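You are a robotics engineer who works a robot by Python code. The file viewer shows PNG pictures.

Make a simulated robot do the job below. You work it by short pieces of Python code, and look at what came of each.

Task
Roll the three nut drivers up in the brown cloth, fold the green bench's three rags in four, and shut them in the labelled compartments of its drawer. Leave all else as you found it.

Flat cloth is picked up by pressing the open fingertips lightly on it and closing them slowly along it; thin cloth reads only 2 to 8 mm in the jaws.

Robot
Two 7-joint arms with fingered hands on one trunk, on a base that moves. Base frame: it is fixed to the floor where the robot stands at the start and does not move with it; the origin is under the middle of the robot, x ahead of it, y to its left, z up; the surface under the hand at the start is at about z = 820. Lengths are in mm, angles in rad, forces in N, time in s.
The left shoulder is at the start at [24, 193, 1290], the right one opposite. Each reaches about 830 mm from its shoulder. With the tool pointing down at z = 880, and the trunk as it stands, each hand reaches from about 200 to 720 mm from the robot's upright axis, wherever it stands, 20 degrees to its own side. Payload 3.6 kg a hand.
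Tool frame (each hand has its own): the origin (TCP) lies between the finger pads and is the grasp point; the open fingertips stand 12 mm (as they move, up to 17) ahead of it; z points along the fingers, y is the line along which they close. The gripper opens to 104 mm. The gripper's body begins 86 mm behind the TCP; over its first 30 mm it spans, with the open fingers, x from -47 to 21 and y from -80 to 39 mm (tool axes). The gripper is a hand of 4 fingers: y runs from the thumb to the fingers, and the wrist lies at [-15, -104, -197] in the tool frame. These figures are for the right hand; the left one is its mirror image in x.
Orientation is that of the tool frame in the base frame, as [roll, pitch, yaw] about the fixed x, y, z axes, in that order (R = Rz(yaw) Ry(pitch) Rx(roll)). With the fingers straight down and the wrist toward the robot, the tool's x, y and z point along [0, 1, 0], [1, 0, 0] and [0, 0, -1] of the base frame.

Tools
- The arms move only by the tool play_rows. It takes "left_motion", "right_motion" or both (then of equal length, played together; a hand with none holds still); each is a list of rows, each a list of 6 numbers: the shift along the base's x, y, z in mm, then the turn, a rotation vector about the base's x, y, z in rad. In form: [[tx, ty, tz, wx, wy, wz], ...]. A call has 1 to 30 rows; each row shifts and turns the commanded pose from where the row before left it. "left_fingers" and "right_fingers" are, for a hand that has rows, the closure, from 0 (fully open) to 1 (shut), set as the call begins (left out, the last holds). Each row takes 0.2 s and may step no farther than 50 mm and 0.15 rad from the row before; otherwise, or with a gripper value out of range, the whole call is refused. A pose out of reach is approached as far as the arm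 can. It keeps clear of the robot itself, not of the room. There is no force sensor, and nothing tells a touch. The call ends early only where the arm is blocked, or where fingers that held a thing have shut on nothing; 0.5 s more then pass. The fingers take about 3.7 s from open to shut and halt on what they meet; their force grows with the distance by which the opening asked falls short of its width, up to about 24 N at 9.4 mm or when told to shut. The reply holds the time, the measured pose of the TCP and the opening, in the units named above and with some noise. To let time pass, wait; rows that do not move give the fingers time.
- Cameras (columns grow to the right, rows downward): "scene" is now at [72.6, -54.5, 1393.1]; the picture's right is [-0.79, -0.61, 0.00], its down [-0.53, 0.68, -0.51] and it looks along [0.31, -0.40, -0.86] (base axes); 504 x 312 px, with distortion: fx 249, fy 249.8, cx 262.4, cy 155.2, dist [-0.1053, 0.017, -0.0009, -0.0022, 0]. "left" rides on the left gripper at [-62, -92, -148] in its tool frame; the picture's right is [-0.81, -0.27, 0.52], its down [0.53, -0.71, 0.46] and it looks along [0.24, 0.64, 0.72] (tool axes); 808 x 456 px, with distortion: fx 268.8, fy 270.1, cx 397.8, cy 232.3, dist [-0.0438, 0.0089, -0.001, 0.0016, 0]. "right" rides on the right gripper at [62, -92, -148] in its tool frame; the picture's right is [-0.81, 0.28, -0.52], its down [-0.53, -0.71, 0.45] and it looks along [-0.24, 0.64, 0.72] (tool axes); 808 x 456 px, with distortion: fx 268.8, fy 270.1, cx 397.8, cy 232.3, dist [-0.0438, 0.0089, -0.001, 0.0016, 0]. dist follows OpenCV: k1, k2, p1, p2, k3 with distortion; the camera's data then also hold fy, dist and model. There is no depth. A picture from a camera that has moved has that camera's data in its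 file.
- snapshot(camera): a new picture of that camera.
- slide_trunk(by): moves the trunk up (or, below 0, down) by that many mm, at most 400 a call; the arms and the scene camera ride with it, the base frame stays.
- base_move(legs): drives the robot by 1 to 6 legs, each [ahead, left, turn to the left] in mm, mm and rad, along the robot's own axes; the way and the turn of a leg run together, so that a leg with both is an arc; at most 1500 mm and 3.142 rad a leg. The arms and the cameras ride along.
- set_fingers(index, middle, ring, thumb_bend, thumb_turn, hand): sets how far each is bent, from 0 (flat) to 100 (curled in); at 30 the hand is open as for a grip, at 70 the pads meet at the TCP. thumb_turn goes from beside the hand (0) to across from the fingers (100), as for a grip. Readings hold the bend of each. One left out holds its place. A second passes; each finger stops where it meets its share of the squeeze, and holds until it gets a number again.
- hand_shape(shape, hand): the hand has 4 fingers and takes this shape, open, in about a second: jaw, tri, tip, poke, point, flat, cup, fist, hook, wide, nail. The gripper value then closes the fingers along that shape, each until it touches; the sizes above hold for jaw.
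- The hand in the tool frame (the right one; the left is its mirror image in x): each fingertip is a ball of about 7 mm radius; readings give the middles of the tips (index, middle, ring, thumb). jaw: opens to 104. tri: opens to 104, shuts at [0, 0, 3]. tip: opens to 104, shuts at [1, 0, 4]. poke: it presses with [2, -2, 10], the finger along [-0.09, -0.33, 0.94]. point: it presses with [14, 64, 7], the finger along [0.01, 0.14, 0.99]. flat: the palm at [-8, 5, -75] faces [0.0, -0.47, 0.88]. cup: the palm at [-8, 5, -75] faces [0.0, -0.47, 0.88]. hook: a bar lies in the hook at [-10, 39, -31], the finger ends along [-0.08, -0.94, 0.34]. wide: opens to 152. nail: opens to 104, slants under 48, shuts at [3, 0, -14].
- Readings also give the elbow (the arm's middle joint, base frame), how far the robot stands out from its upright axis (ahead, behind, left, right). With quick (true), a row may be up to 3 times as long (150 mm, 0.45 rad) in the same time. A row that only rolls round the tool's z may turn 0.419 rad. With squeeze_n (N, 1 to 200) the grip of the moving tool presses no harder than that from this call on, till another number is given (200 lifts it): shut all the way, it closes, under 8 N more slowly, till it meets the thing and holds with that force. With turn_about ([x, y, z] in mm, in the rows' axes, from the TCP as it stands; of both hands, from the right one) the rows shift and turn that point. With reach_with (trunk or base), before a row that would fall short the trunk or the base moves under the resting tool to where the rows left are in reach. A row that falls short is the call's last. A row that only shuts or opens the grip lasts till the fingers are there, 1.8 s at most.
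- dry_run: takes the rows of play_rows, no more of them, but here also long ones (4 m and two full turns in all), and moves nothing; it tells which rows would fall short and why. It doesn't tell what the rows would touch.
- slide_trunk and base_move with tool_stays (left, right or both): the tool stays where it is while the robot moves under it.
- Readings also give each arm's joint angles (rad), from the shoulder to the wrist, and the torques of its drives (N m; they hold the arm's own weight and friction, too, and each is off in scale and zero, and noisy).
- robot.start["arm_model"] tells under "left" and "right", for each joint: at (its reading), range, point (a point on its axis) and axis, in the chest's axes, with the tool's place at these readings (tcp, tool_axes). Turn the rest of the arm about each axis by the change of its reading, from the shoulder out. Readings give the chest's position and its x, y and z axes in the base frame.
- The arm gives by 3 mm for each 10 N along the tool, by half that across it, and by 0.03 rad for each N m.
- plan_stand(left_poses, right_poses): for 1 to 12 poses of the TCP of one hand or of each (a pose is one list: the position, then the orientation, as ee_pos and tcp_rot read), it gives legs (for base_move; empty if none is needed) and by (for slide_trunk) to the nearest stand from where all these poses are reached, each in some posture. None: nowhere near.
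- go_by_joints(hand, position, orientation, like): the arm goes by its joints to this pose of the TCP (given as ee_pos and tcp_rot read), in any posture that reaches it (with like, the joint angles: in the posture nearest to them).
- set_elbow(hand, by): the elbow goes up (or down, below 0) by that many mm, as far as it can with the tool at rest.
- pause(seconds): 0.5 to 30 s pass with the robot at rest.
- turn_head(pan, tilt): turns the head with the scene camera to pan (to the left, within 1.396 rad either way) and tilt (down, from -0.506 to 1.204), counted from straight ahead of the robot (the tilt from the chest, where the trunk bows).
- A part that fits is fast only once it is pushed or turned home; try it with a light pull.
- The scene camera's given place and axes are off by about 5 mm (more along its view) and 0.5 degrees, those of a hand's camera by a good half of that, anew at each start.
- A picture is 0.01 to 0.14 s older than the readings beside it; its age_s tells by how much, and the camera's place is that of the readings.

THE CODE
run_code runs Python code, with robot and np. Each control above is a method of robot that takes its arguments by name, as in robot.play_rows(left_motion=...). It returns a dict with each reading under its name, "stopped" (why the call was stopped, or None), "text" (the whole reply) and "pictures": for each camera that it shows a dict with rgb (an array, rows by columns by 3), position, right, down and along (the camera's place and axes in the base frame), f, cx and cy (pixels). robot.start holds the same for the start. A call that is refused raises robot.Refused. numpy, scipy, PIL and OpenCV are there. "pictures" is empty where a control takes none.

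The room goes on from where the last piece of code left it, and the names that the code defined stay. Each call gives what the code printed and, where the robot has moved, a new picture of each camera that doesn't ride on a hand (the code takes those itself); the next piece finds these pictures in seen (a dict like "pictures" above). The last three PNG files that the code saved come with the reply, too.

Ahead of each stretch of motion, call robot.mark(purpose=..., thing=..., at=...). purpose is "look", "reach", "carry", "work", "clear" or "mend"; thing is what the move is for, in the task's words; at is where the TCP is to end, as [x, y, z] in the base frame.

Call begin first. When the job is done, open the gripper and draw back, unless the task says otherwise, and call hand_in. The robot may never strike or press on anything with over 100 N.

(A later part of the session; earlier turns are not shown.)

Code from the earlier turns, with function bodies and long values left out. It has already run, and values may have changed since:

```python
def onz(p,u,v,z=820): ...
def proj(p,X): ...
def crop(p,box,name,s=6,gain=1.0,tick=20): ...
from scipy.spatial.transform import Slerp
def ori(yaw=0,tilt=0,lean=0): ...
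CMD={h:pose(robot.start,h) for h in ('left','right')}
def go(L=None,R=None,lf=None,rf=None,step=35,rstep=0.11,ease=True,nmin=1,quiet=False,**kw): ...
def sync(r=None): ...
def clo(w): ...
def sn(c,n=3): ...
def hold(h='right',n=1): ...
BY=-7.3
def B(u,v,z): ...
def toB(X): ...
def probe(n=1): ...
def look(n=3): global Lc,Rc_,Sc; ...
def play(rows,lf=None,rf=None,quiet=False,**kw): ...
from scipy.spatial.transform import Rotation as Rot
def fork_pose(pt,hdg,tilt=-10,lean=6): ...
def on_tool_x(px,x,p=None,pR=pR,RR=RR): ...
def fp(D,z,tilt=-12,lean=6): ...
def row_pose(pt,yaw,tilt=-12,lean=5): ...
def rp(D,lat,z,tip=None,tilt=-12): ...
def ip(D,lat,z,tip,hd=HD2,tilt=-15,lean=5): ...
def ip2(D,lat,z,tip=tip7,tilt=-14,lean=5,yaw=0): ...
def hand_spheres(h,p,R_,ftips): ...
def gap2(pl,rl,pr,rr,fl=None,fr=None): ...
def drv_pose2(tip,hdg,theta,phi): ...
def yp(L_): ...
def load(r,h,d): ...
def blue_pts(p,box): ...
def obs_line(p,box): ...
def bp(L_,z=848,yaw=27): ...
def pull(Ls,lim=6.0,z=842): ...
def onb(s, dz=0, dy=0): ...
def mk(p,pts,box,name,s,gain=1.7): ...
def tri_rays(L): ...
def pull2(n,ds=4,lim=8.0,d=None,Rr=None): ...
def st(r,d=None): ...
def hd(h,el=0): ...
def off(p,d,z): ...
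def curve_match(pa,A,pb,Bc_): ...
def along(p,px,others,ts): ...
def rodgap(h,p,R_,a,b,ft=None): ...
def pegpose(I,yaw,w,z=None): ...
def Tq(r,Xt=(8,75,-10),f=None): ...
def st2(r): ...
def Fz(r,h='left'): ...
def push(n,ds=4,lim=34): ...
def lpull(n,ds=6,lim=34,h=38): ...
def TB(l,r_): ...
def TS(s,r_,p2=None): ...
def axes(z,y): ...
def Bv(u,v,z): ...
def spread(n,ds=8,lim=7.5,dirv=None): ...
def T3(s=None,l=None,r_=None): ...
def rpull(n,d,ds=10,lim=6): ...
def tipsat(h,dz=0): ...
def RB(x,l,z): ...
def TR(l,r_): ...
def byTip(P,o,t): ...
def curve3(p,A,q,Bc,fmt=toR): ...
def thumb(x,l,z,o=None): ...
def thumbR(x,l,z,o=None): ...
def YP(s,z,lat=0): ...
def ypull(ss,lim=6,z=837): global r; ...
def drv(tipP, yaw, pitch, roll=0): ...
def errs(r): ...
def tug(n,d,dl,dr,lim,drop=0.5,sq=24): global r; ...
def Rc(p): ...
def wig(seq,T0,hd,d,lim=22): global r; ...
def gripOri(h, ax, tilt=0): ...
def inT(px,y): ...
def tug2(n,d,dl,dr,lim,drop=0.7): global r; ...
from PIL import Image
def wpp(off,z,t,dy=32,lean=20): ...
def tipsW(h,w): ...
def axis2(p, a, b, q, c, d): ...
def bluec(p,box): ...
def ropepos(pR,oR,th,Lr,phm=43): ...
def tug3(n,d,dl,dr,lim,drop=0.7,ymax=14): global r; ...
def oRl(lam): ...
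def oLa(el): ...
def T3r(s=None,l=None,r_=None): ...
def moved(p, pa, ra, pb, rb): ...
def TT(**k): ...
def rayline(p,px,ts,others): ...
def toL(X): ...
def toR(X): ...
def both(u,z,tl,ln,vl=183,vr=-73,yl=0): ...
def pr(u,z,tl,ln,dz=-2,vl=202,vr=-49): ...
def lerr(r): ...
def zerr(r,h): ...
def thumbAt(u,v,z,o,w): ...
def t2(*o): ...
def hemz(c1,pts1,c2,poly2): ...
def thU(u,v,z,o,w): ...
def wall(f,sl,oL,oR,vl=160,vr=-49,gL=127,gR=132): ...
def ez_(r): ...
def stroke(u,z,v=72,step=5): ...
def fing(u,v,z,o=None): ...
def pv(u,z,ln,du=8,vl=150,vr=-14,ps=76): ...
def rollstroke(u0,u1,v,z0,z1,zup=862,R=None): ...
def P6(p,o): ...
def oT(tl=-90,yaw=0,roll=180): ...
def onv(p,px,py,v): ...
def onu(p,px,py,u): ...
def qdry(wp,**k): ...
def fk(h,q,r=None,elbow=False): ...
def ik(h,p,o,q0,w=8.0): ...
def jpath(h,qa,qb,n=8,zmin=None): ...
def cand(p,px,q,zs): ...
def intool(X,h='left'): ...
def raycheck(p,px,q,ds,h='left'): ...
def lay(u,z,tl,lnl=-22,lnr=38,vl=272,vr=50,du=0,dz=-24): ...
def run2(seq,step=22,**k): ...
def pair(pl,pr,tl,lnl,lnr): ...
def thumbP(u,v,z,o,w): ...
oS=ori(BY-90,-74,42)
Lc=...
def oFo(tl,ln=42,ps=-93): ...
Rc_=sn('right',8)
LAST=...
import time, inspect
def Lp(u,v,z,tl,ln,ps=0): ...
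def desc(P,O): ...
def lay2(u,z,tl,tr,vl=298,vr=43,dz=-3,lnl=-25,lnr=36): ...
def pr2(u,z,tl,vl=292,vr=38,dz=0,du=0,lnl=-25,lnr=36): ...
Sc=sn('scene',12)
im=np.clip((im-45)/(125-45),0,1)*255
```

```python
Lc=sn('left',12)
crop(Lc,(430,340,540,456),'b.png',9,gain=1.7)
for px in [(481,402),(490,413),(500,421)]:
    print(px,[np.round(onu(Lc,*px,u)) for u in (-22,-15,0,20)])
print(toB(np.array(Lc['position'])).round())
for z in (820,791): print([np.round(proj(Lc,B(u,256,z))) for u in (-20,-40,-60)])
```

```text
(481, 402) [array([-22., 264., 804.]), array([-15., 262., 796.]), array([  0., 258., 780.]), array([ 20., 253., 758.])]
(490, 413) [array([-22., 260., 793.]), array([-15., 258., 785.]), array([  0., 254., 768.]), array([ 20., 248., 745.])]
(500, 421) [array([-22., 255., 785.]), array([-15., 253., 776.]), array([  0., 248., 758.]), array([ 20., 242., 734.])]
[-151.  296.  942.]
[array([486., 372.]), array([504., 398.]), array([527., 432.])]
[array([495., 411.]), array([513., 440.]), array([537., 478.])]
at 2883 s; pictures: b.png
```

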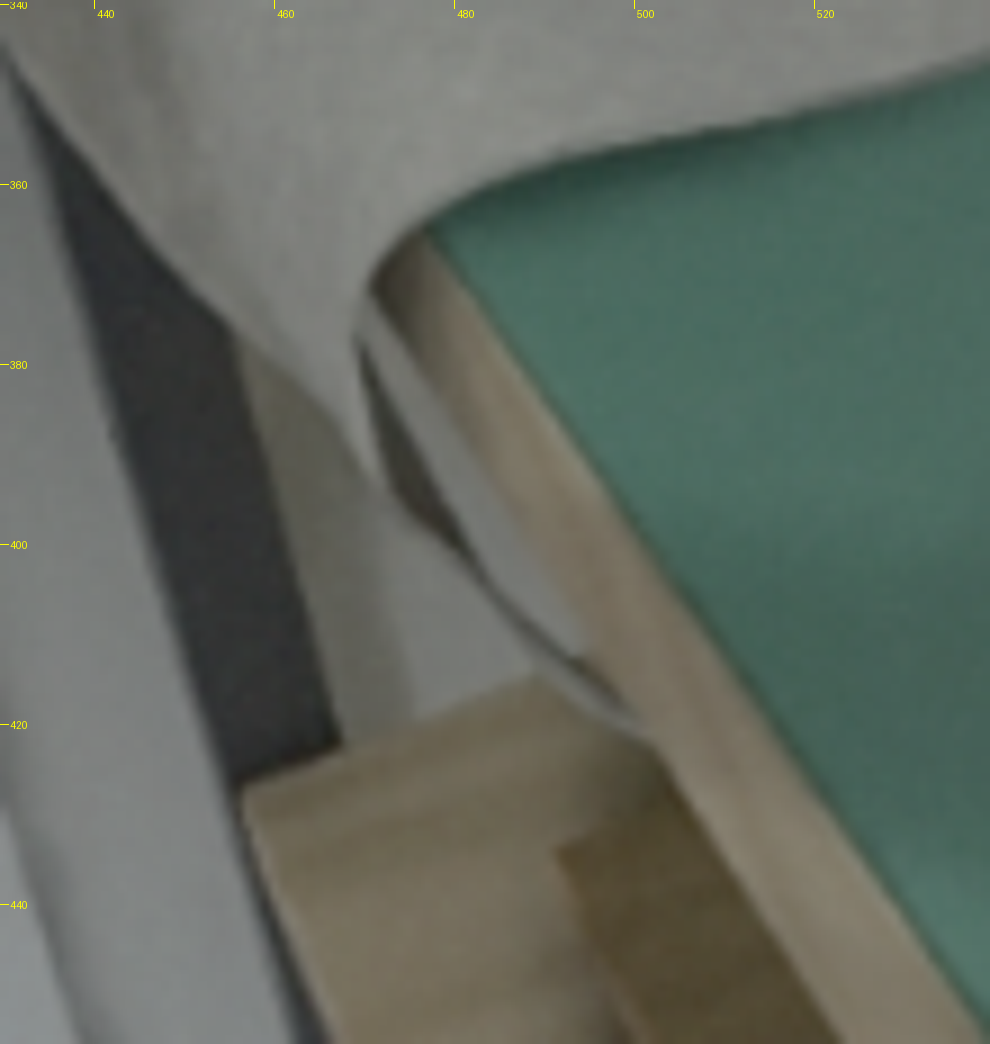

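```python
seq=[pr2(8,855,-38,vl=302,vr=48),pr2(-2,836,-38,vl=307,vr=53,dz=4)]
for h,s in zip(('left','right'),seq[-1]):
    S,rr=hand_spheres(h,*s,LAST[h+'_fingertips']); print(h,(S[:,2]-rr).min().round())
robot.mark(purpose='work',thing='beige rag',at=seq[-1][0][0].tolist())
r=run2(seq,step=10)
if r:
    look(3)
    crop(Sc,(90,100,270,220),'b.png',6,gain=1.2)
    crop(Lc,(330,150,808,456),'a.png',3,gain=1.4)
    crop(Rc_,(60,150,560,456),'c.png',3,gain=1.4)
```

```text
left 819.0
right 820.0
True every row is in reach
left pos [525.  292.1 836.2] err [ 0.1 -0.1  0.2] rerr [ 0.  -0.4 -0.1] w 0.0 bend [67.0, 72.0, 72.0, 70.0, 100.0] elbow [89.0, 347.0, 1011.0]
right pos [493.1  39.4 842. ] err [ 0.4 -0.8  2. ] rerr [-0.  -0.2  0. ] w 0.0 bend [71.0, 71.0, 72.0, 70.0, 100.0] elbow [85.0, -239.0, 974.0]
["left joints allow a turn about the tool's z of: [2.094, -1.047]", "right joints allow a turn about the tool's z of: [0.349, -2.793]"]
at 2886 s; pictures: scene, b.png, a.png, c.png
```

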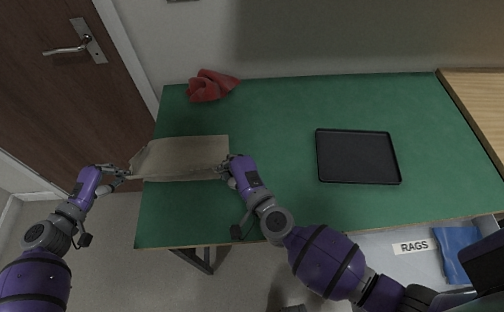

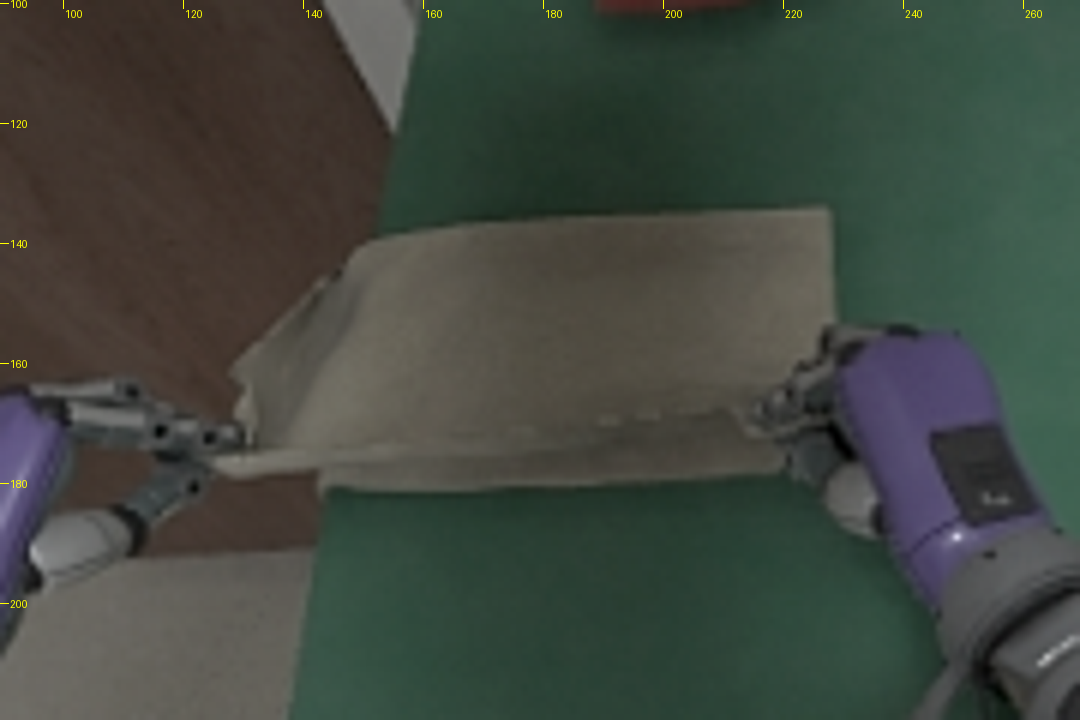

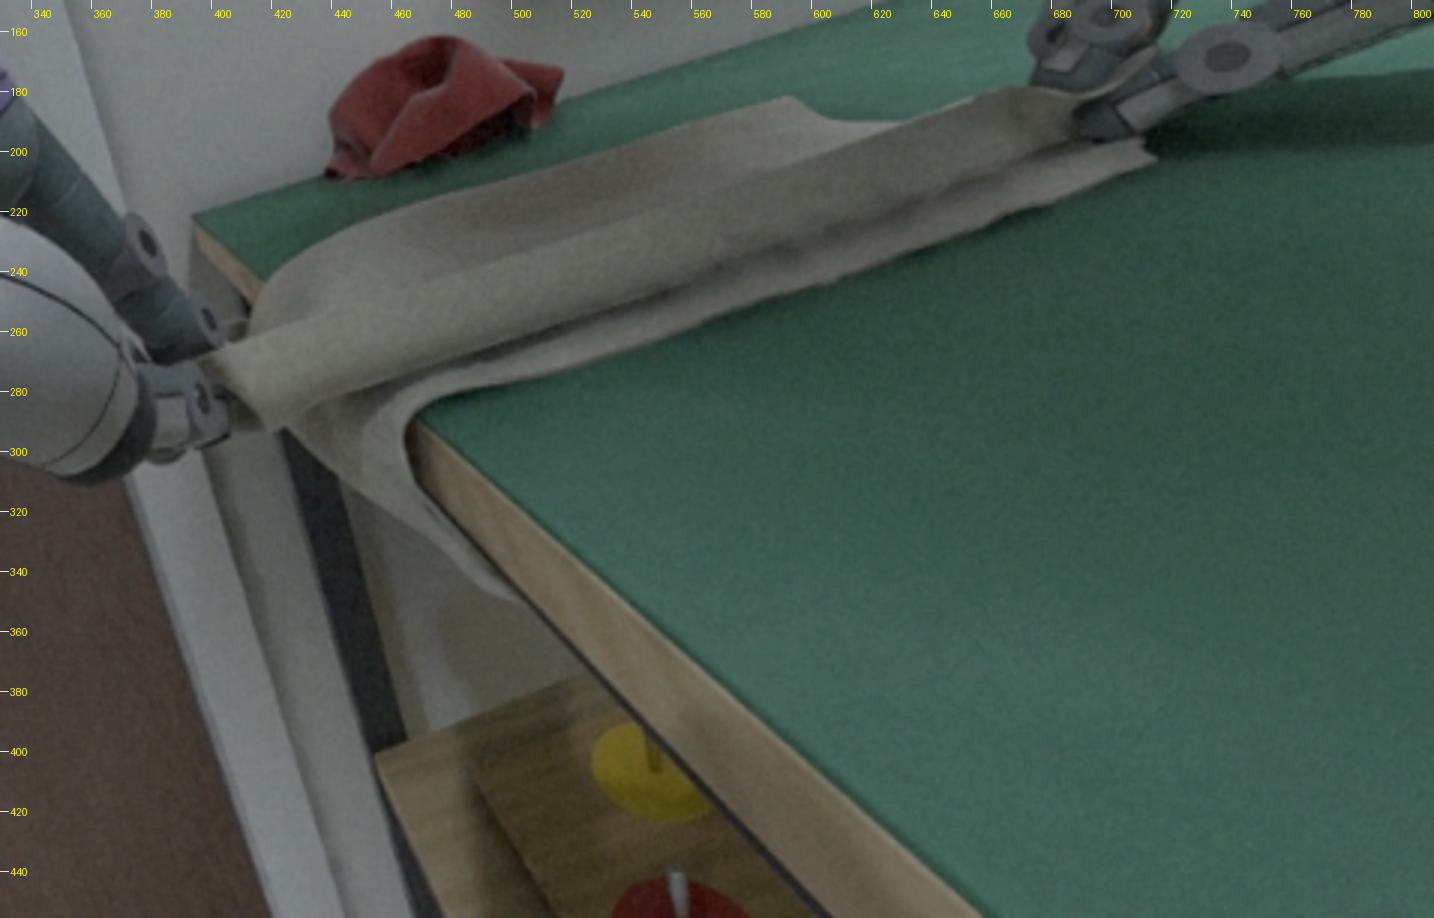

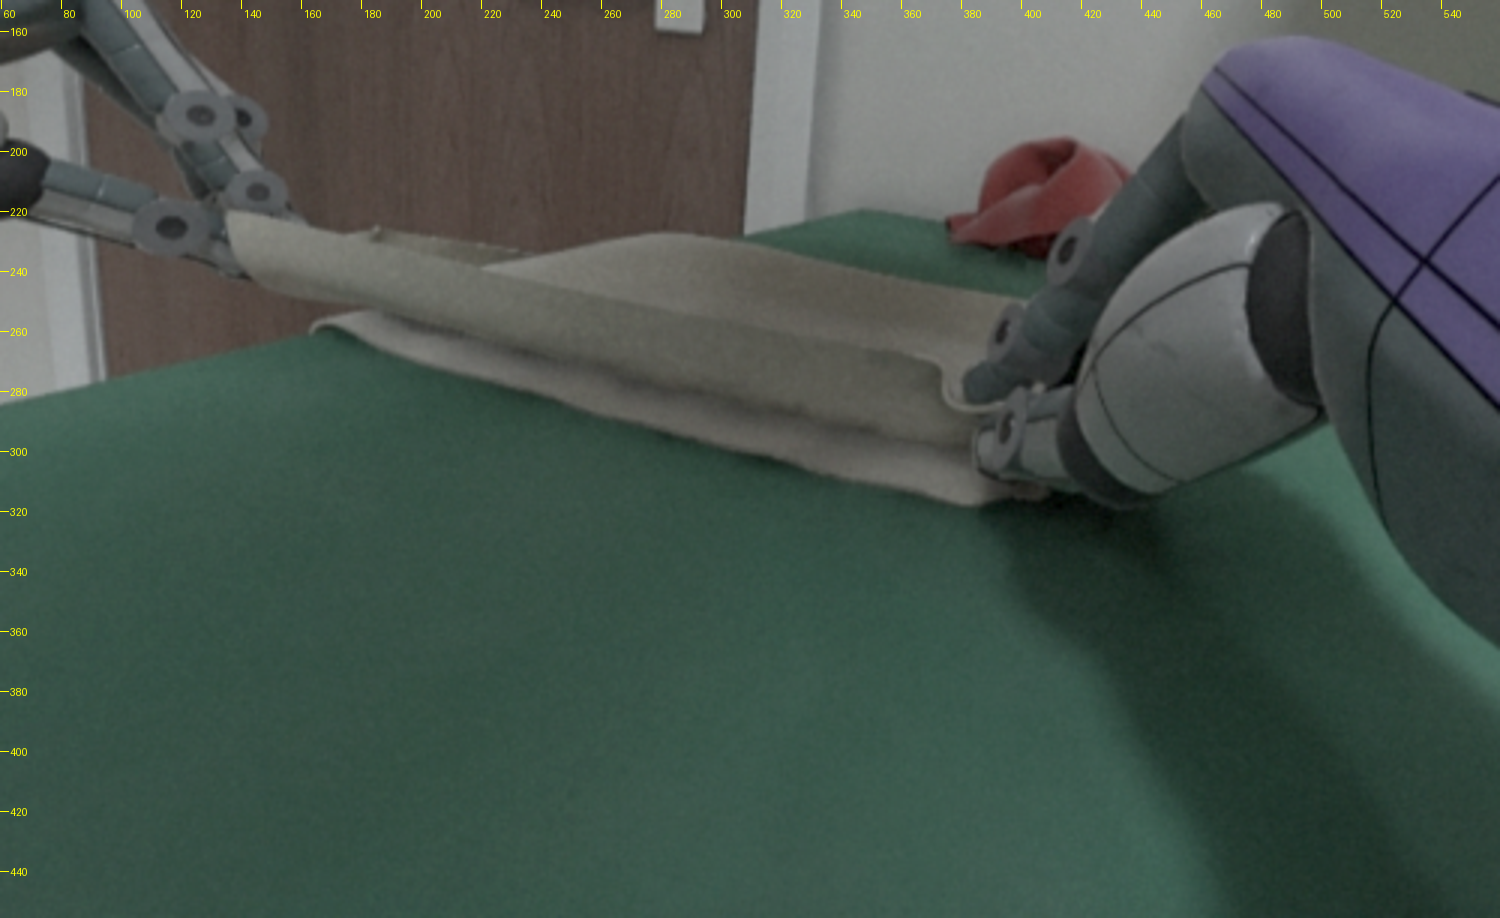

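```python
robot.mark(purpose='clear',thing='beige rag',at=B(-70,335,870).tolist())
r=play({'left':hold('left',4)['left'],'right':hold('right',4)['right']},lf=clo(22),rf=clo(22))
seq=[pr2(-22,841,-38,vl=314,vr=47,dz=7),pr2(-75,875,-38,vl=340,vr=10,dz=12)]
r=run2(seq,step=14)
robot.pause(seconds=0.5)
look(4)
crop(Sc,(90,100,270,220),'b.png',6,gain=1.2)
crop(Lc,(330,150,808,456),'a.png',3,gain=1.4)
crop(Rc_,(60,150,560,456),'c.png',3,gain=1.4)
```

```text
left pos [525.1 291.9 836.4] err [ 0.2 -0.3  0.4] rerr [ 0.  -0.4 -0.1] w 23.5 bend [61.0, 61.0, 61.0, 60.0, 100.0] elbow [88.0, 347.0, 1011.0]
right pos [493.9  38.8 842.7] err [ 1.2 -1.4  2.7] rerr [ 0.2 -0.2 -0. ] w 22.1 bend [61.0, 62.0, 62.0, 62.0, 100.0] elbow [85.0, -239.0, 974.0]
["left joints allow a turn about the tool's z of: [2.094, -1.047]", "right joints allow a turn about the tool's z of: [0.349, -2.793]"]
True every row is in reach
left pos [457.3 333.6 875.5] err [ 0.6 -0.6  0.5] rerr [ 0.  -0.4 -0.1] w 23.5 bend [61.0, 61.0, 61.0, 60.0, 100.0] elbow [19.0, 377.0, 1039.0]
right pos [414.3   6.8 887. ] err [-0.5 -0.   0. ] rerr [0.2 0.2 0.1] w 22.1 bend [61.0, 62.0, 62.0, 62.0, 100.0] elbow [12.0, -288.0, 994.0]
["left joints allow a turn about the tool's z of: [2.269, -1.047]", "right joints allow a turn about the tool's z of: [0.175, -2.793]"]
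at 2891 s; pictures: scene, b.png, a.png, c.png
```

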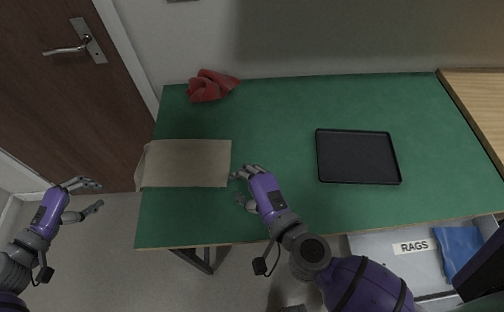

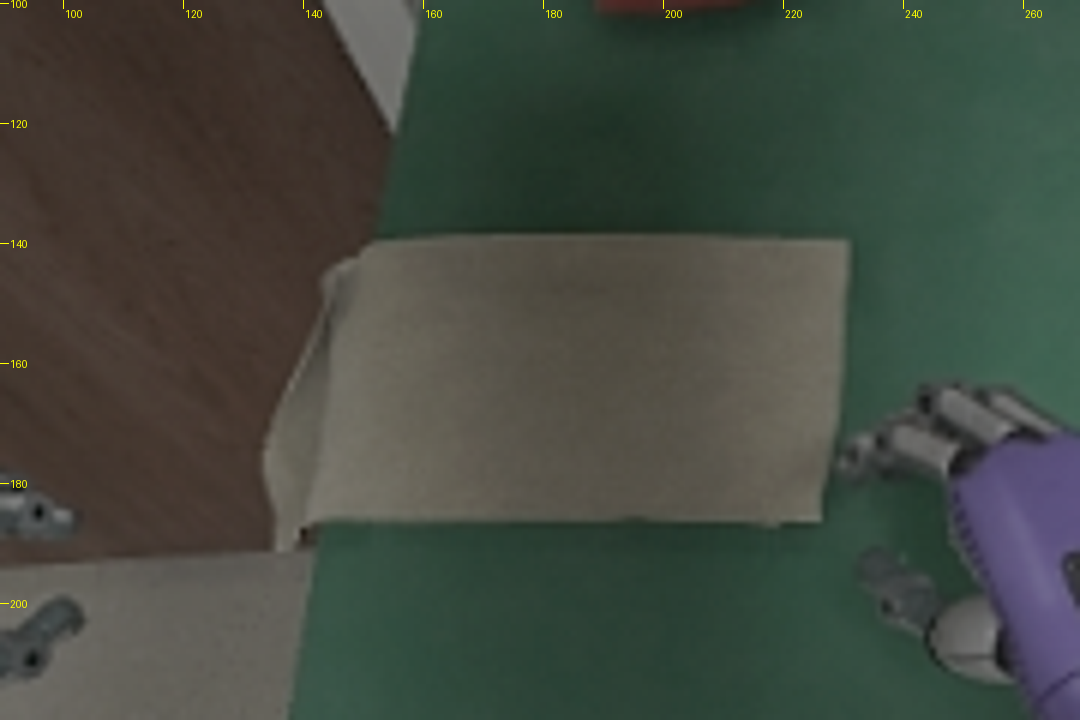

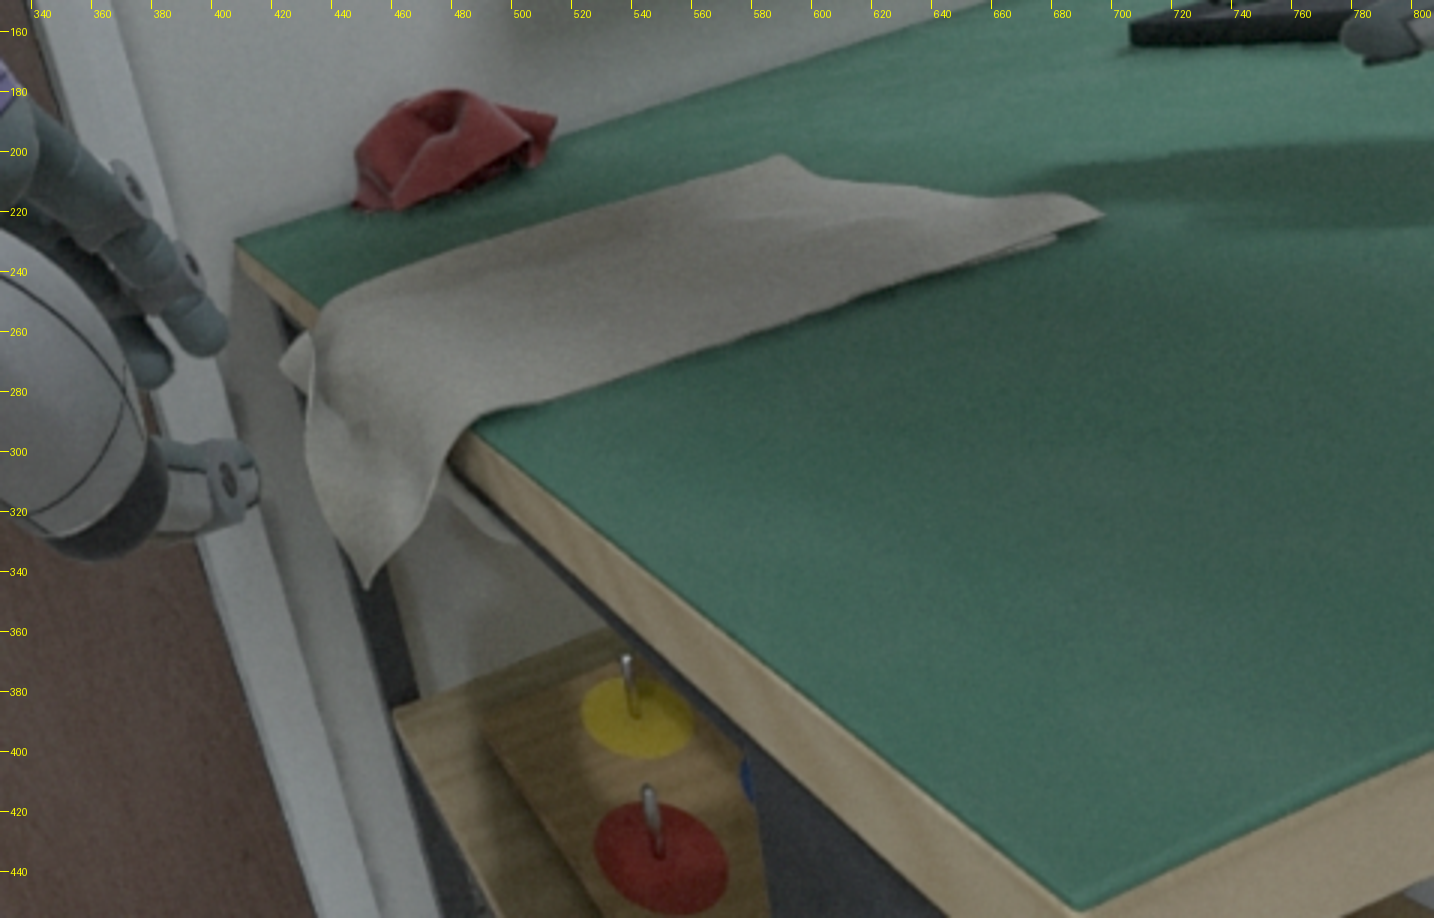

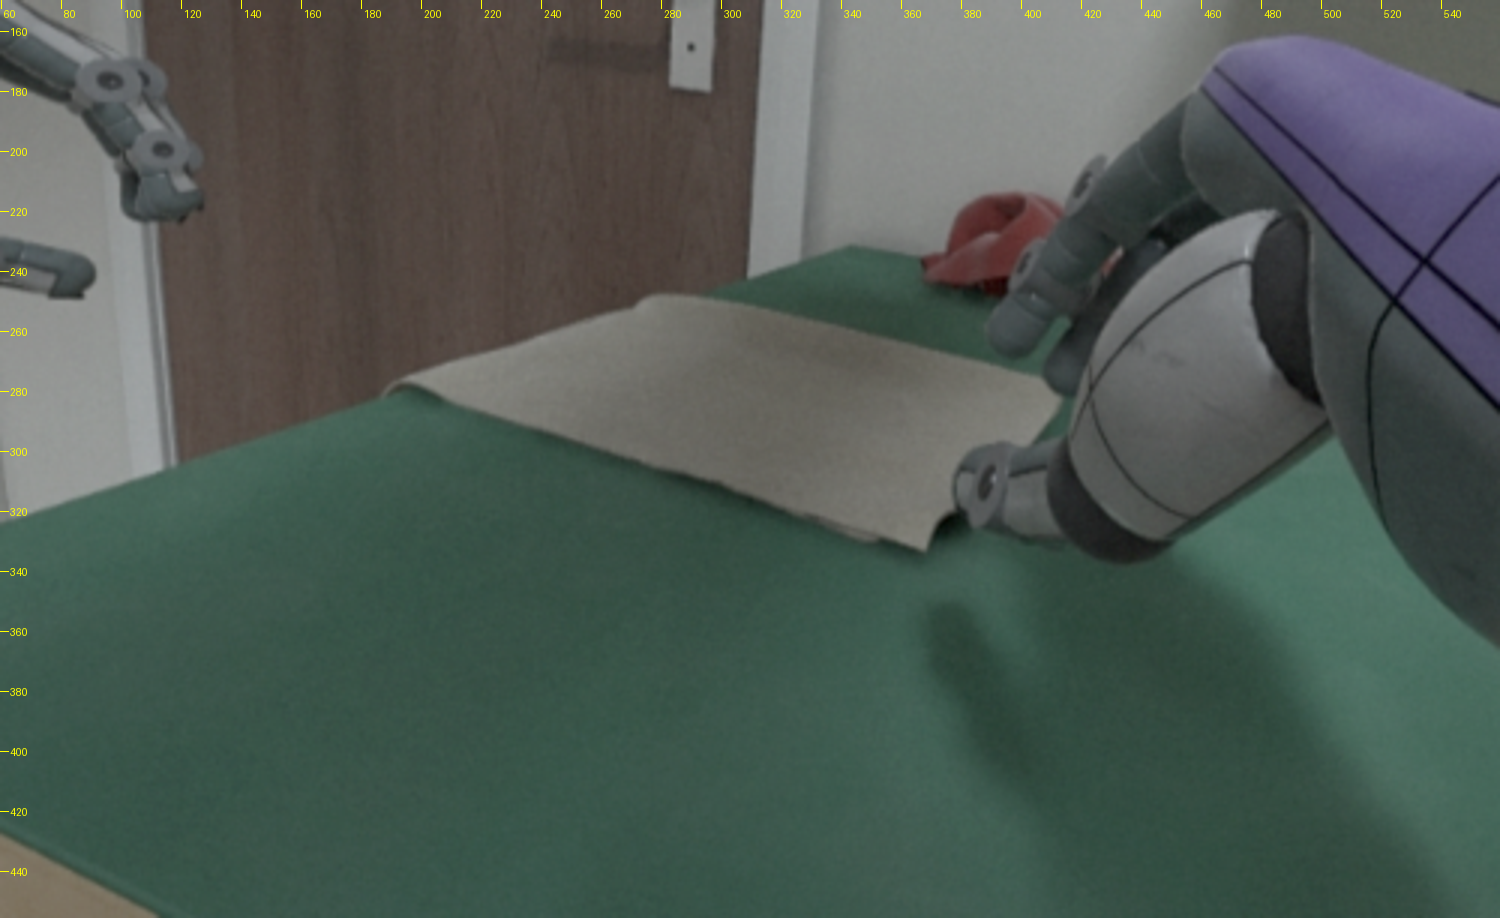

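```python
for px in [(226.5,186.5),(231,139.5),(190,138.5),(152,139.5),(142.5,186.5)]: print(px,toB(onz(Sc,*px,826)).round())
print('top corner',t2((Lc,(452,346)),(Sc,(136.5,191))))
print('crease end',t2((Lc,(423,271)),(Sc,(143.5,146))))
for px in [(436,320),(432,300),(433,280)]:
    print(px); 
    for u in (-10,10,30,50,70): 
        X=onu(Lc,*px,u); print('   ',np.round(X),np.round(proj(Sc,B(*X)),1))
print('lower',[np.round(onu(Lc,*px,u)) for px,u in [((500,331),-30),((500,331),0),((480,316),-10),((480,316),20)]])
crop(Lc,(400,230,540,370),'a.png',7,gain=1.5)
crop(Sc,(120,130,170,200),'b.png',14,gain=1.3,tick=10)
```

```text
(226.5, 186.5) [-47.  36. 826.]
(231, 139.5) [ 99.  25. 826.]
(190, 138.5) [112. 143. 826.]
(152, 139.5) [117. 255. 826.]
(142.5, 186.5) [-33. 254. 826.]
top corner (array([-16., 300., 769.]), array([0.9, 0.9]))
crease end (array([112., 289., 805.]), array([1., 1.]))
(436, 320)
    [-10. 308. 799.] [129.  184.1]
    [ 10. 305. 787.] [133.4 179.5]
    [ 30. 302. 775.] [137.6 175.3]
    [ 50. 299. 763.] [141.6 171.2]
    [ 70. 296. 751.] [145.4 167.4]
(432, 300)
    [-10. 307. 821.] [125.8 180.3]
    [ 10. 304. 811.] [130.2 175.5]
    [ 30. 301. 801.] [134.4 170.9]
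    [ 50. 297. 791.] [138.3 166.5]
    [ 70. 294. 780.] [142.1 162.4]
(433, 280)
    [-10. 301. 841.] [124.6 176.8]
    [ 10. 297. 832.] [129.  171.6]
    [ 30. 293. 824.] [133.2 166.6]
    [ 50. 290. 815.] [137.3 161.9]
    [ 70. 286. 806.] [141.1 157.5]
lower [array([-30., 254., 778.]), array([  0., 242., 755.]), array([-10., 263., 787.]), array([ 20., 253., 768.])]
at 2891 s; pictures: a.png, b.png
```

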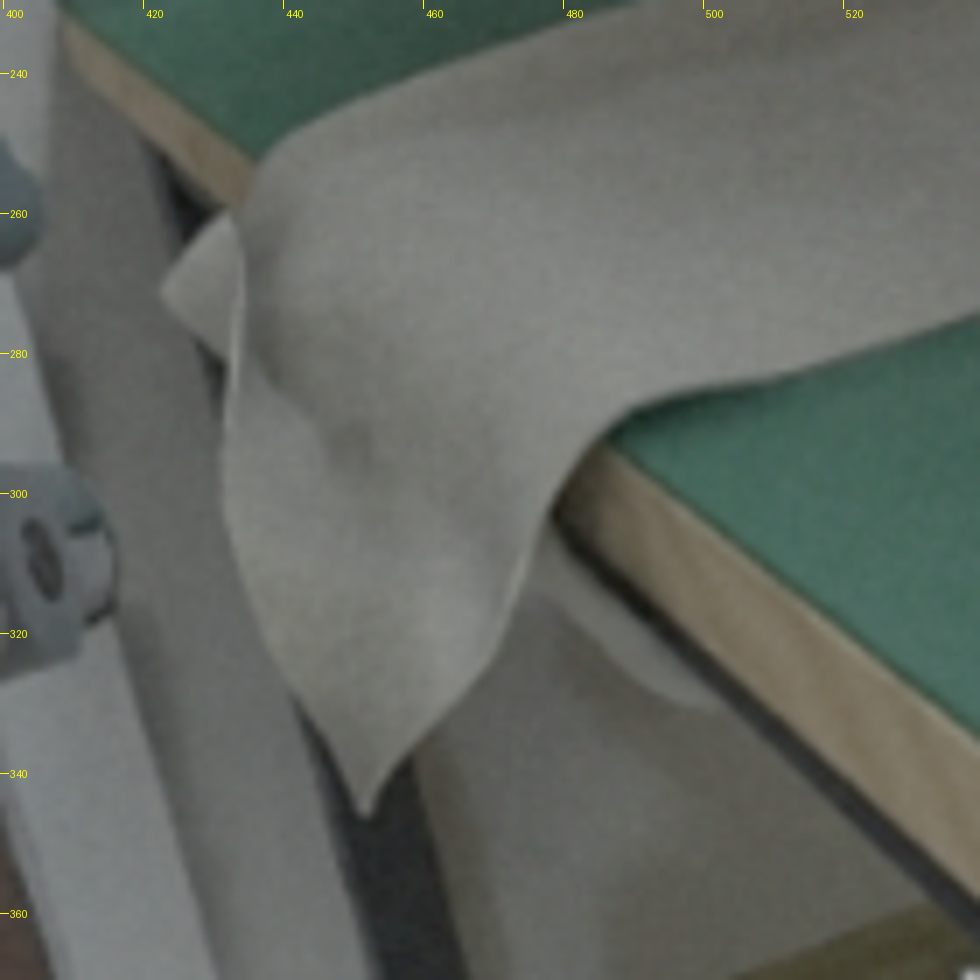

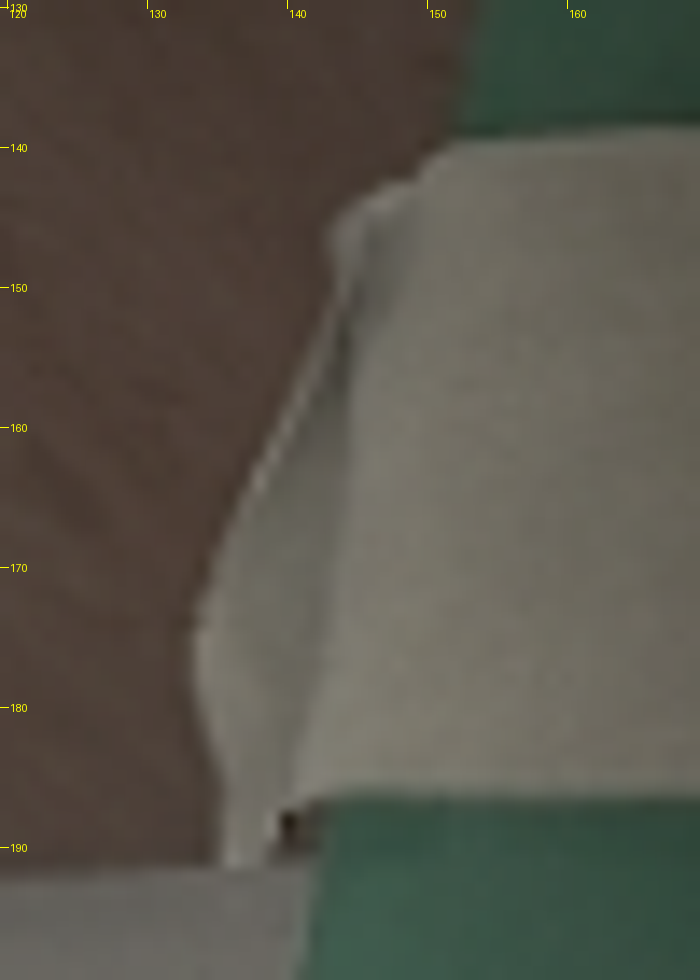

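```python
oR=ori(BY+86,3,4); PR=B(25,-165,915)
for v,z,tl in [(58,872,28),(42,843,32),(10,843,32),(10,900,25)]:
    print(gap2(B(40,v,z),oFo(tl),PR,oR))
ok,t=qdry({'right':[(PR,oR)]},step=25); print(ok,t)
if ok:
    robot.mark(purpose='clear',thing='beige rag',at=PR.tolist())
    r=go(R=[(PR,oR)],step=25,rf=clo(40))
    robot.mark(purpose='reach',thing='beige rag',at=thumbP(42,256,745,oS,84).tolist())
    r=robot.slide_trunk(by=-140,tool_stays='both'); LAST=r; sync(r); print(r['text'][:200]); print(r['chest position'])
    pre=thumbP(15,345,745,oS,84)
    print(toB(pre).round(),qdry({'left':[(pre,oS),(thumbP(42,256,745,oS,84),oS)]},step=22))
    print(np.round(LAST['left_joint angles'],2))
```

```text
(np.float64(104.0), 23, 2)
(np.float64(90.4), 23, 1)
(np.float64(60.1), 23, 1)
(np.float64(63.1), 23, 3)
True every row is in reach
right pos [ 491.4 -179.5  915.4] err [-0.3 -0.1  0.4] rerr [-0.1  0.1  0.1] w 38.6 bend [55.0, 55.0, 54.0, 55.0, 100.0] elbow [328.0, -384.0, 1321.0]
["right joints allow a turn about the tool's z of: [0.175, -5.585]"]
clock: 2897.3
left_ee_pos: [457.0, 333.9, 875.9]
left_tcp_rot: [2.423, 0.336, 1.159]
left_gripper_width: 23.5
left_shape: jaw
left_bend: [61.0, 61.0, 61.0, 61.0, 100.0]
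left_fingertips: [[-6.1, 18.2, 
[113.8, -0.0, 1142.2]
[ 13. 333. 793.] (True, 'every row is in reach')
[-0.34  0.84  0.62  2.08  2.31 -0.47 -1.04]
at 2897 s; pictures: scene
```

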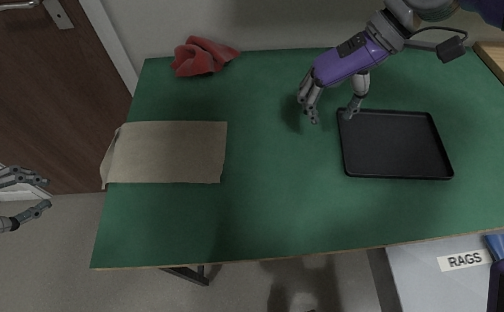

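```python
pre=thumbP(12,352,748,oS,84)
mid=(B(-45,365,840),Slerp([0,1],Rot.concatenate([CMD['left'][1],oS]))(0.55))
wp=[mid,(pre,oS)]
ok,t=qdry({'left':wp},step=22); print(ok,t)
if ok:
    r=go(L=wp,step=22,lf=clo(84))
    look(4)
    print(LAST['left_fingertips'],np.round(LAST['left_joint angles'],2))
    crop(Lc,(280,130,620,400),'a.png',4,gain=1.5)
    crop(Sc,(40,90,250,220),'b.png',6,gain=1.2)
```

```text
True every row is in reach
left pos [540.9 323.9 795.6] err [-0.2  0.  -0.6] rerr [-0.  0.  0.] w 83.4 bend [38.0, 38.0, 38.0, 39.0, 98.0] elbow [265.0, 360.0, 904.0]
["left joints allow a turn about the tool's z of: [0.0, -2.443]"]
[[-5.6, 48.5, 5.2], [11.3, 49.3, 4.2], [26.9, 50.3, 0.2], [0.1, -49.4, 3.4]] [ 0.96  0.55  0.16  0.44  2.37 -1.91 -2.21]
at 2900 s; pictures: scene, a.png, b.png
```

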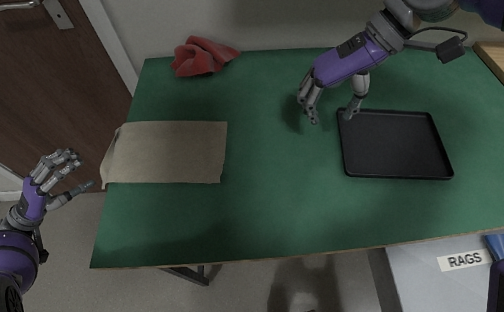

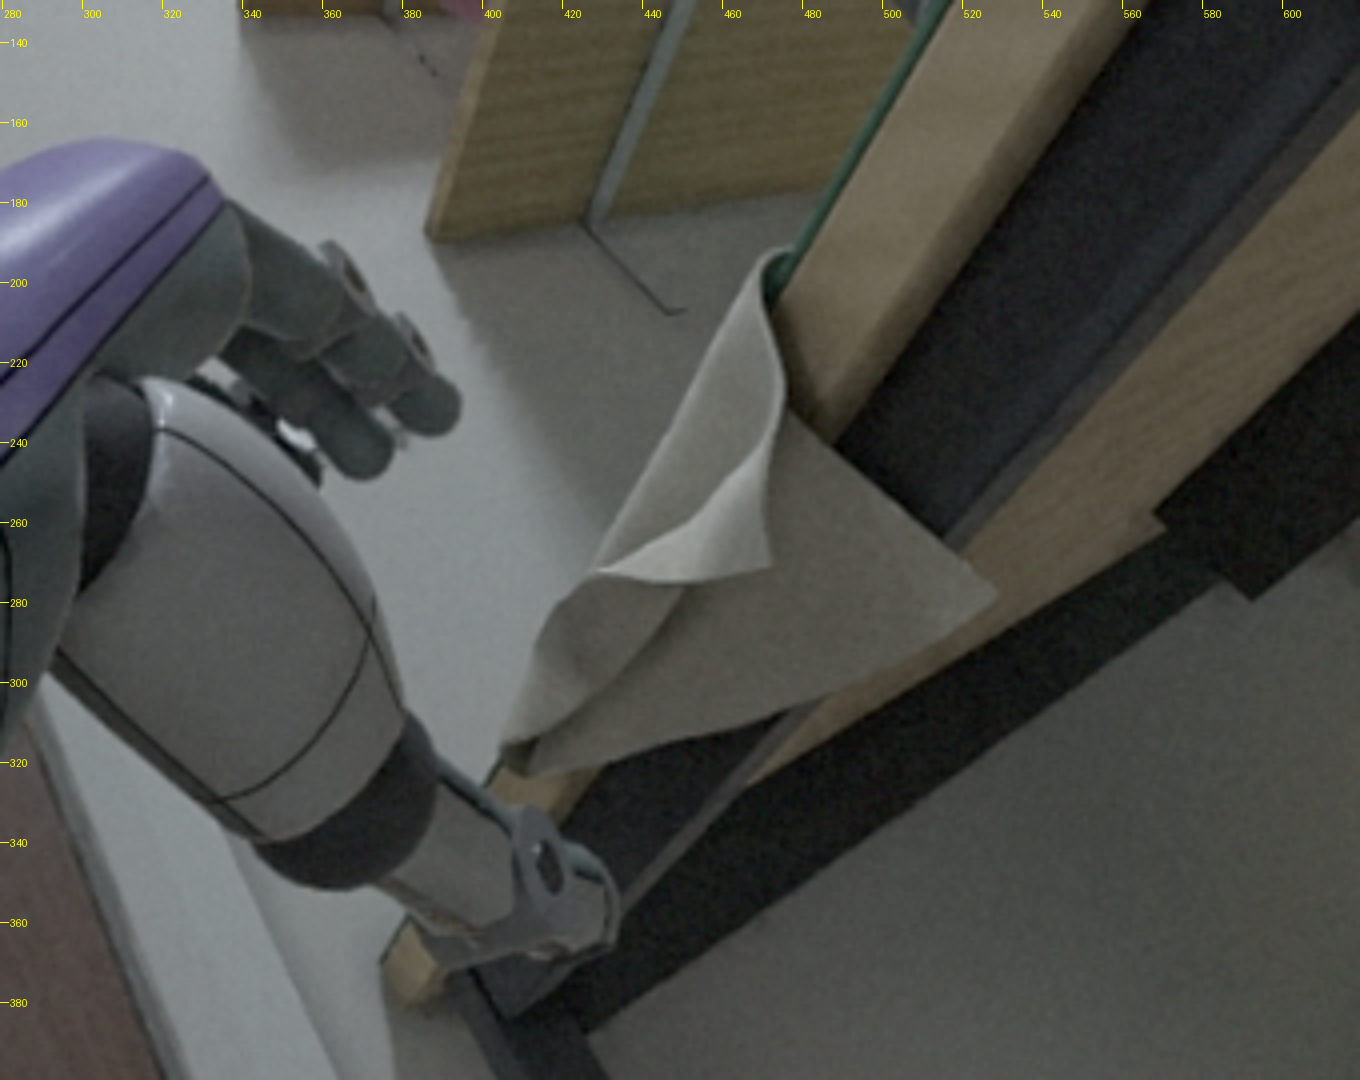

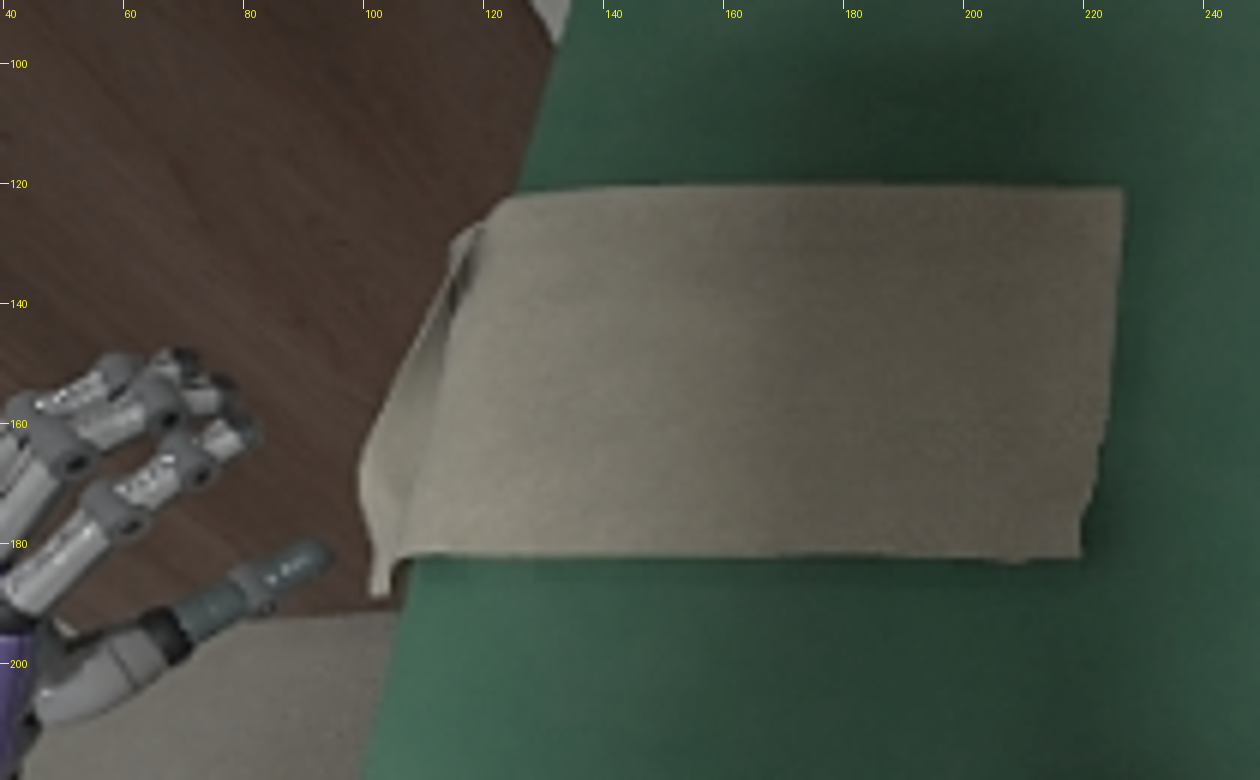

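```python
print(toB(np.array(Lc['position'])).round())
for px in [(529,278),(510,290),(487,303),(450,313),(411,323),(472,271),(476,230),(404,316)]:
    print(px,[tuple(np.round(onv(Lc,*px,v)).astype(int)) for v in (240,250,260,270,280,290,300)].__repr__().replace('np.int64',''))
for px in [(488,240),(516,265),(440,353),(420,335)]:
    print('frame',px,[tuple(np.round(onv(Lc,*px,v)).astype(int)) for v in (236,246,256)].__repr__().replace('np.int64',''))
```

```text
[-139.  431.  723.]
(529, 278) [((0), (240), (752)), ((-8), (250), (751)), ((-15), (260), (749)), ((-22), (270), (748)), ((-30), (280), (746)), ((-37), (290), (745)), ((-44), (300), (743))]
(510, 290) [((22), (240), (756)), ((14), (250), (755)), ((5), (260), (753)), ((-3), (270), (751)), ((-12), (280), (749)), ((-20), (290), (748)), ((-29), (300), (746))]
(487, 303) [((54), (240), (763)), ((44), (250), (761)), ((33), (260), (759)), ((23), (270), (757)), ((13), (280), (755)), ((3), (290), (752)), ((-7), (300), (750))]
(450, 313) [((109), (240), (785)), ((96), (250), (782)), ((83), (260), (778)), ((70), (270), (775)), ((57), (280), (772)), ((44), (290), (769)), ((31), (300), (765))]
(411, 323) [((195), (240), (819)), ((177), (250), (814)), ((160), (260), (809)), ((142), (270), (804)), ((125), (280), (799)), ((107), (290), (794)), ((90), (300), (789))]
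(472, 271) [((41), (240), (793)), ((32), (250), (789)), ((22), (260), (786)), ((13), (270), (782)), ((3), (280), (778)), ((-6), (290), (775)), ((-16), (300), (771))]
(476, 230) [((4), (240), (813)), ((-4), (250), (808)), ((-11), (260), (803)), ((-19), (270), (798)), ((-26), (280), (794)), ((-34), (290), (789)), ((-41), (300), (784))]
(404, 316) [((201), (240), (835)), ((183), (250), (829)), ((165), (260), (823)), ((147), (270), (817)), ((129), (280), (811)), ((112), (290), (805)), ((94), (300), (799))]
frame (488, 240) [((5), (236), (799)), ((-2), (246), (795)), ((-10), (256), (792))]
frame (516, 265) [((3), (236), (767)), ((-5), (246), (765)), ((-12), (256), (763))]
frame (440, 353) [((181), (236), (764)), ((164), (246), (762)), ((148), (256), (760))]
frame (420, 335) [((199), (236), (800)), ((181), (246), (796)), ((164), (256), (792))]
at 2900 s; pictures: none, as the robot has not moved
```

```python
W=84
pts=[(40,305,746),(62,256,748),(62,256,758),(59,266,767),(55,277,778),(51,285,793),(48,287,808)]
wp=[(thumbP(*p,oS,W),oS) for p in pts]
ok,t=qdry({'left':wp},step=10); print(ok,t)
if ok:
    r=go(L=wp[:2],step=16)
    r=go(L=wp[2:],step=7)
    look(4)
    crop(Lc,(280,170,620,420),'a.png',4,gain=1.5)
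    crop(Sc,(40,90,250,220),'b.png',6,gain=1.2)
```

```text
True every row is in reach
left pos [578.5 222.9 795.2] err [ 0.   0.6 -1. ] rerr [0.  0.2 0. ] w 83.4 bend [38.0, 38.0, 38.0, 39.0, 98.0] elbow [243.0, 313.0, 866.0]
["left joints allow a turn about the tool's z of: [1.047, -2.269]"]
left pos [568.6 255.7 855.9] err [ 0.1  0.9 -0.3] rerr [0.  0.2 0. ] w 83.4 bend [38.0, 38.0, 38.0, 39.0, 98.0] elbow [214.0, 335.0, 866.0]
["left joints allow a turn about the tool's z of: [1.396, -2.094]"]
at 2905 s; pictures: scene, a.png, b.png
```

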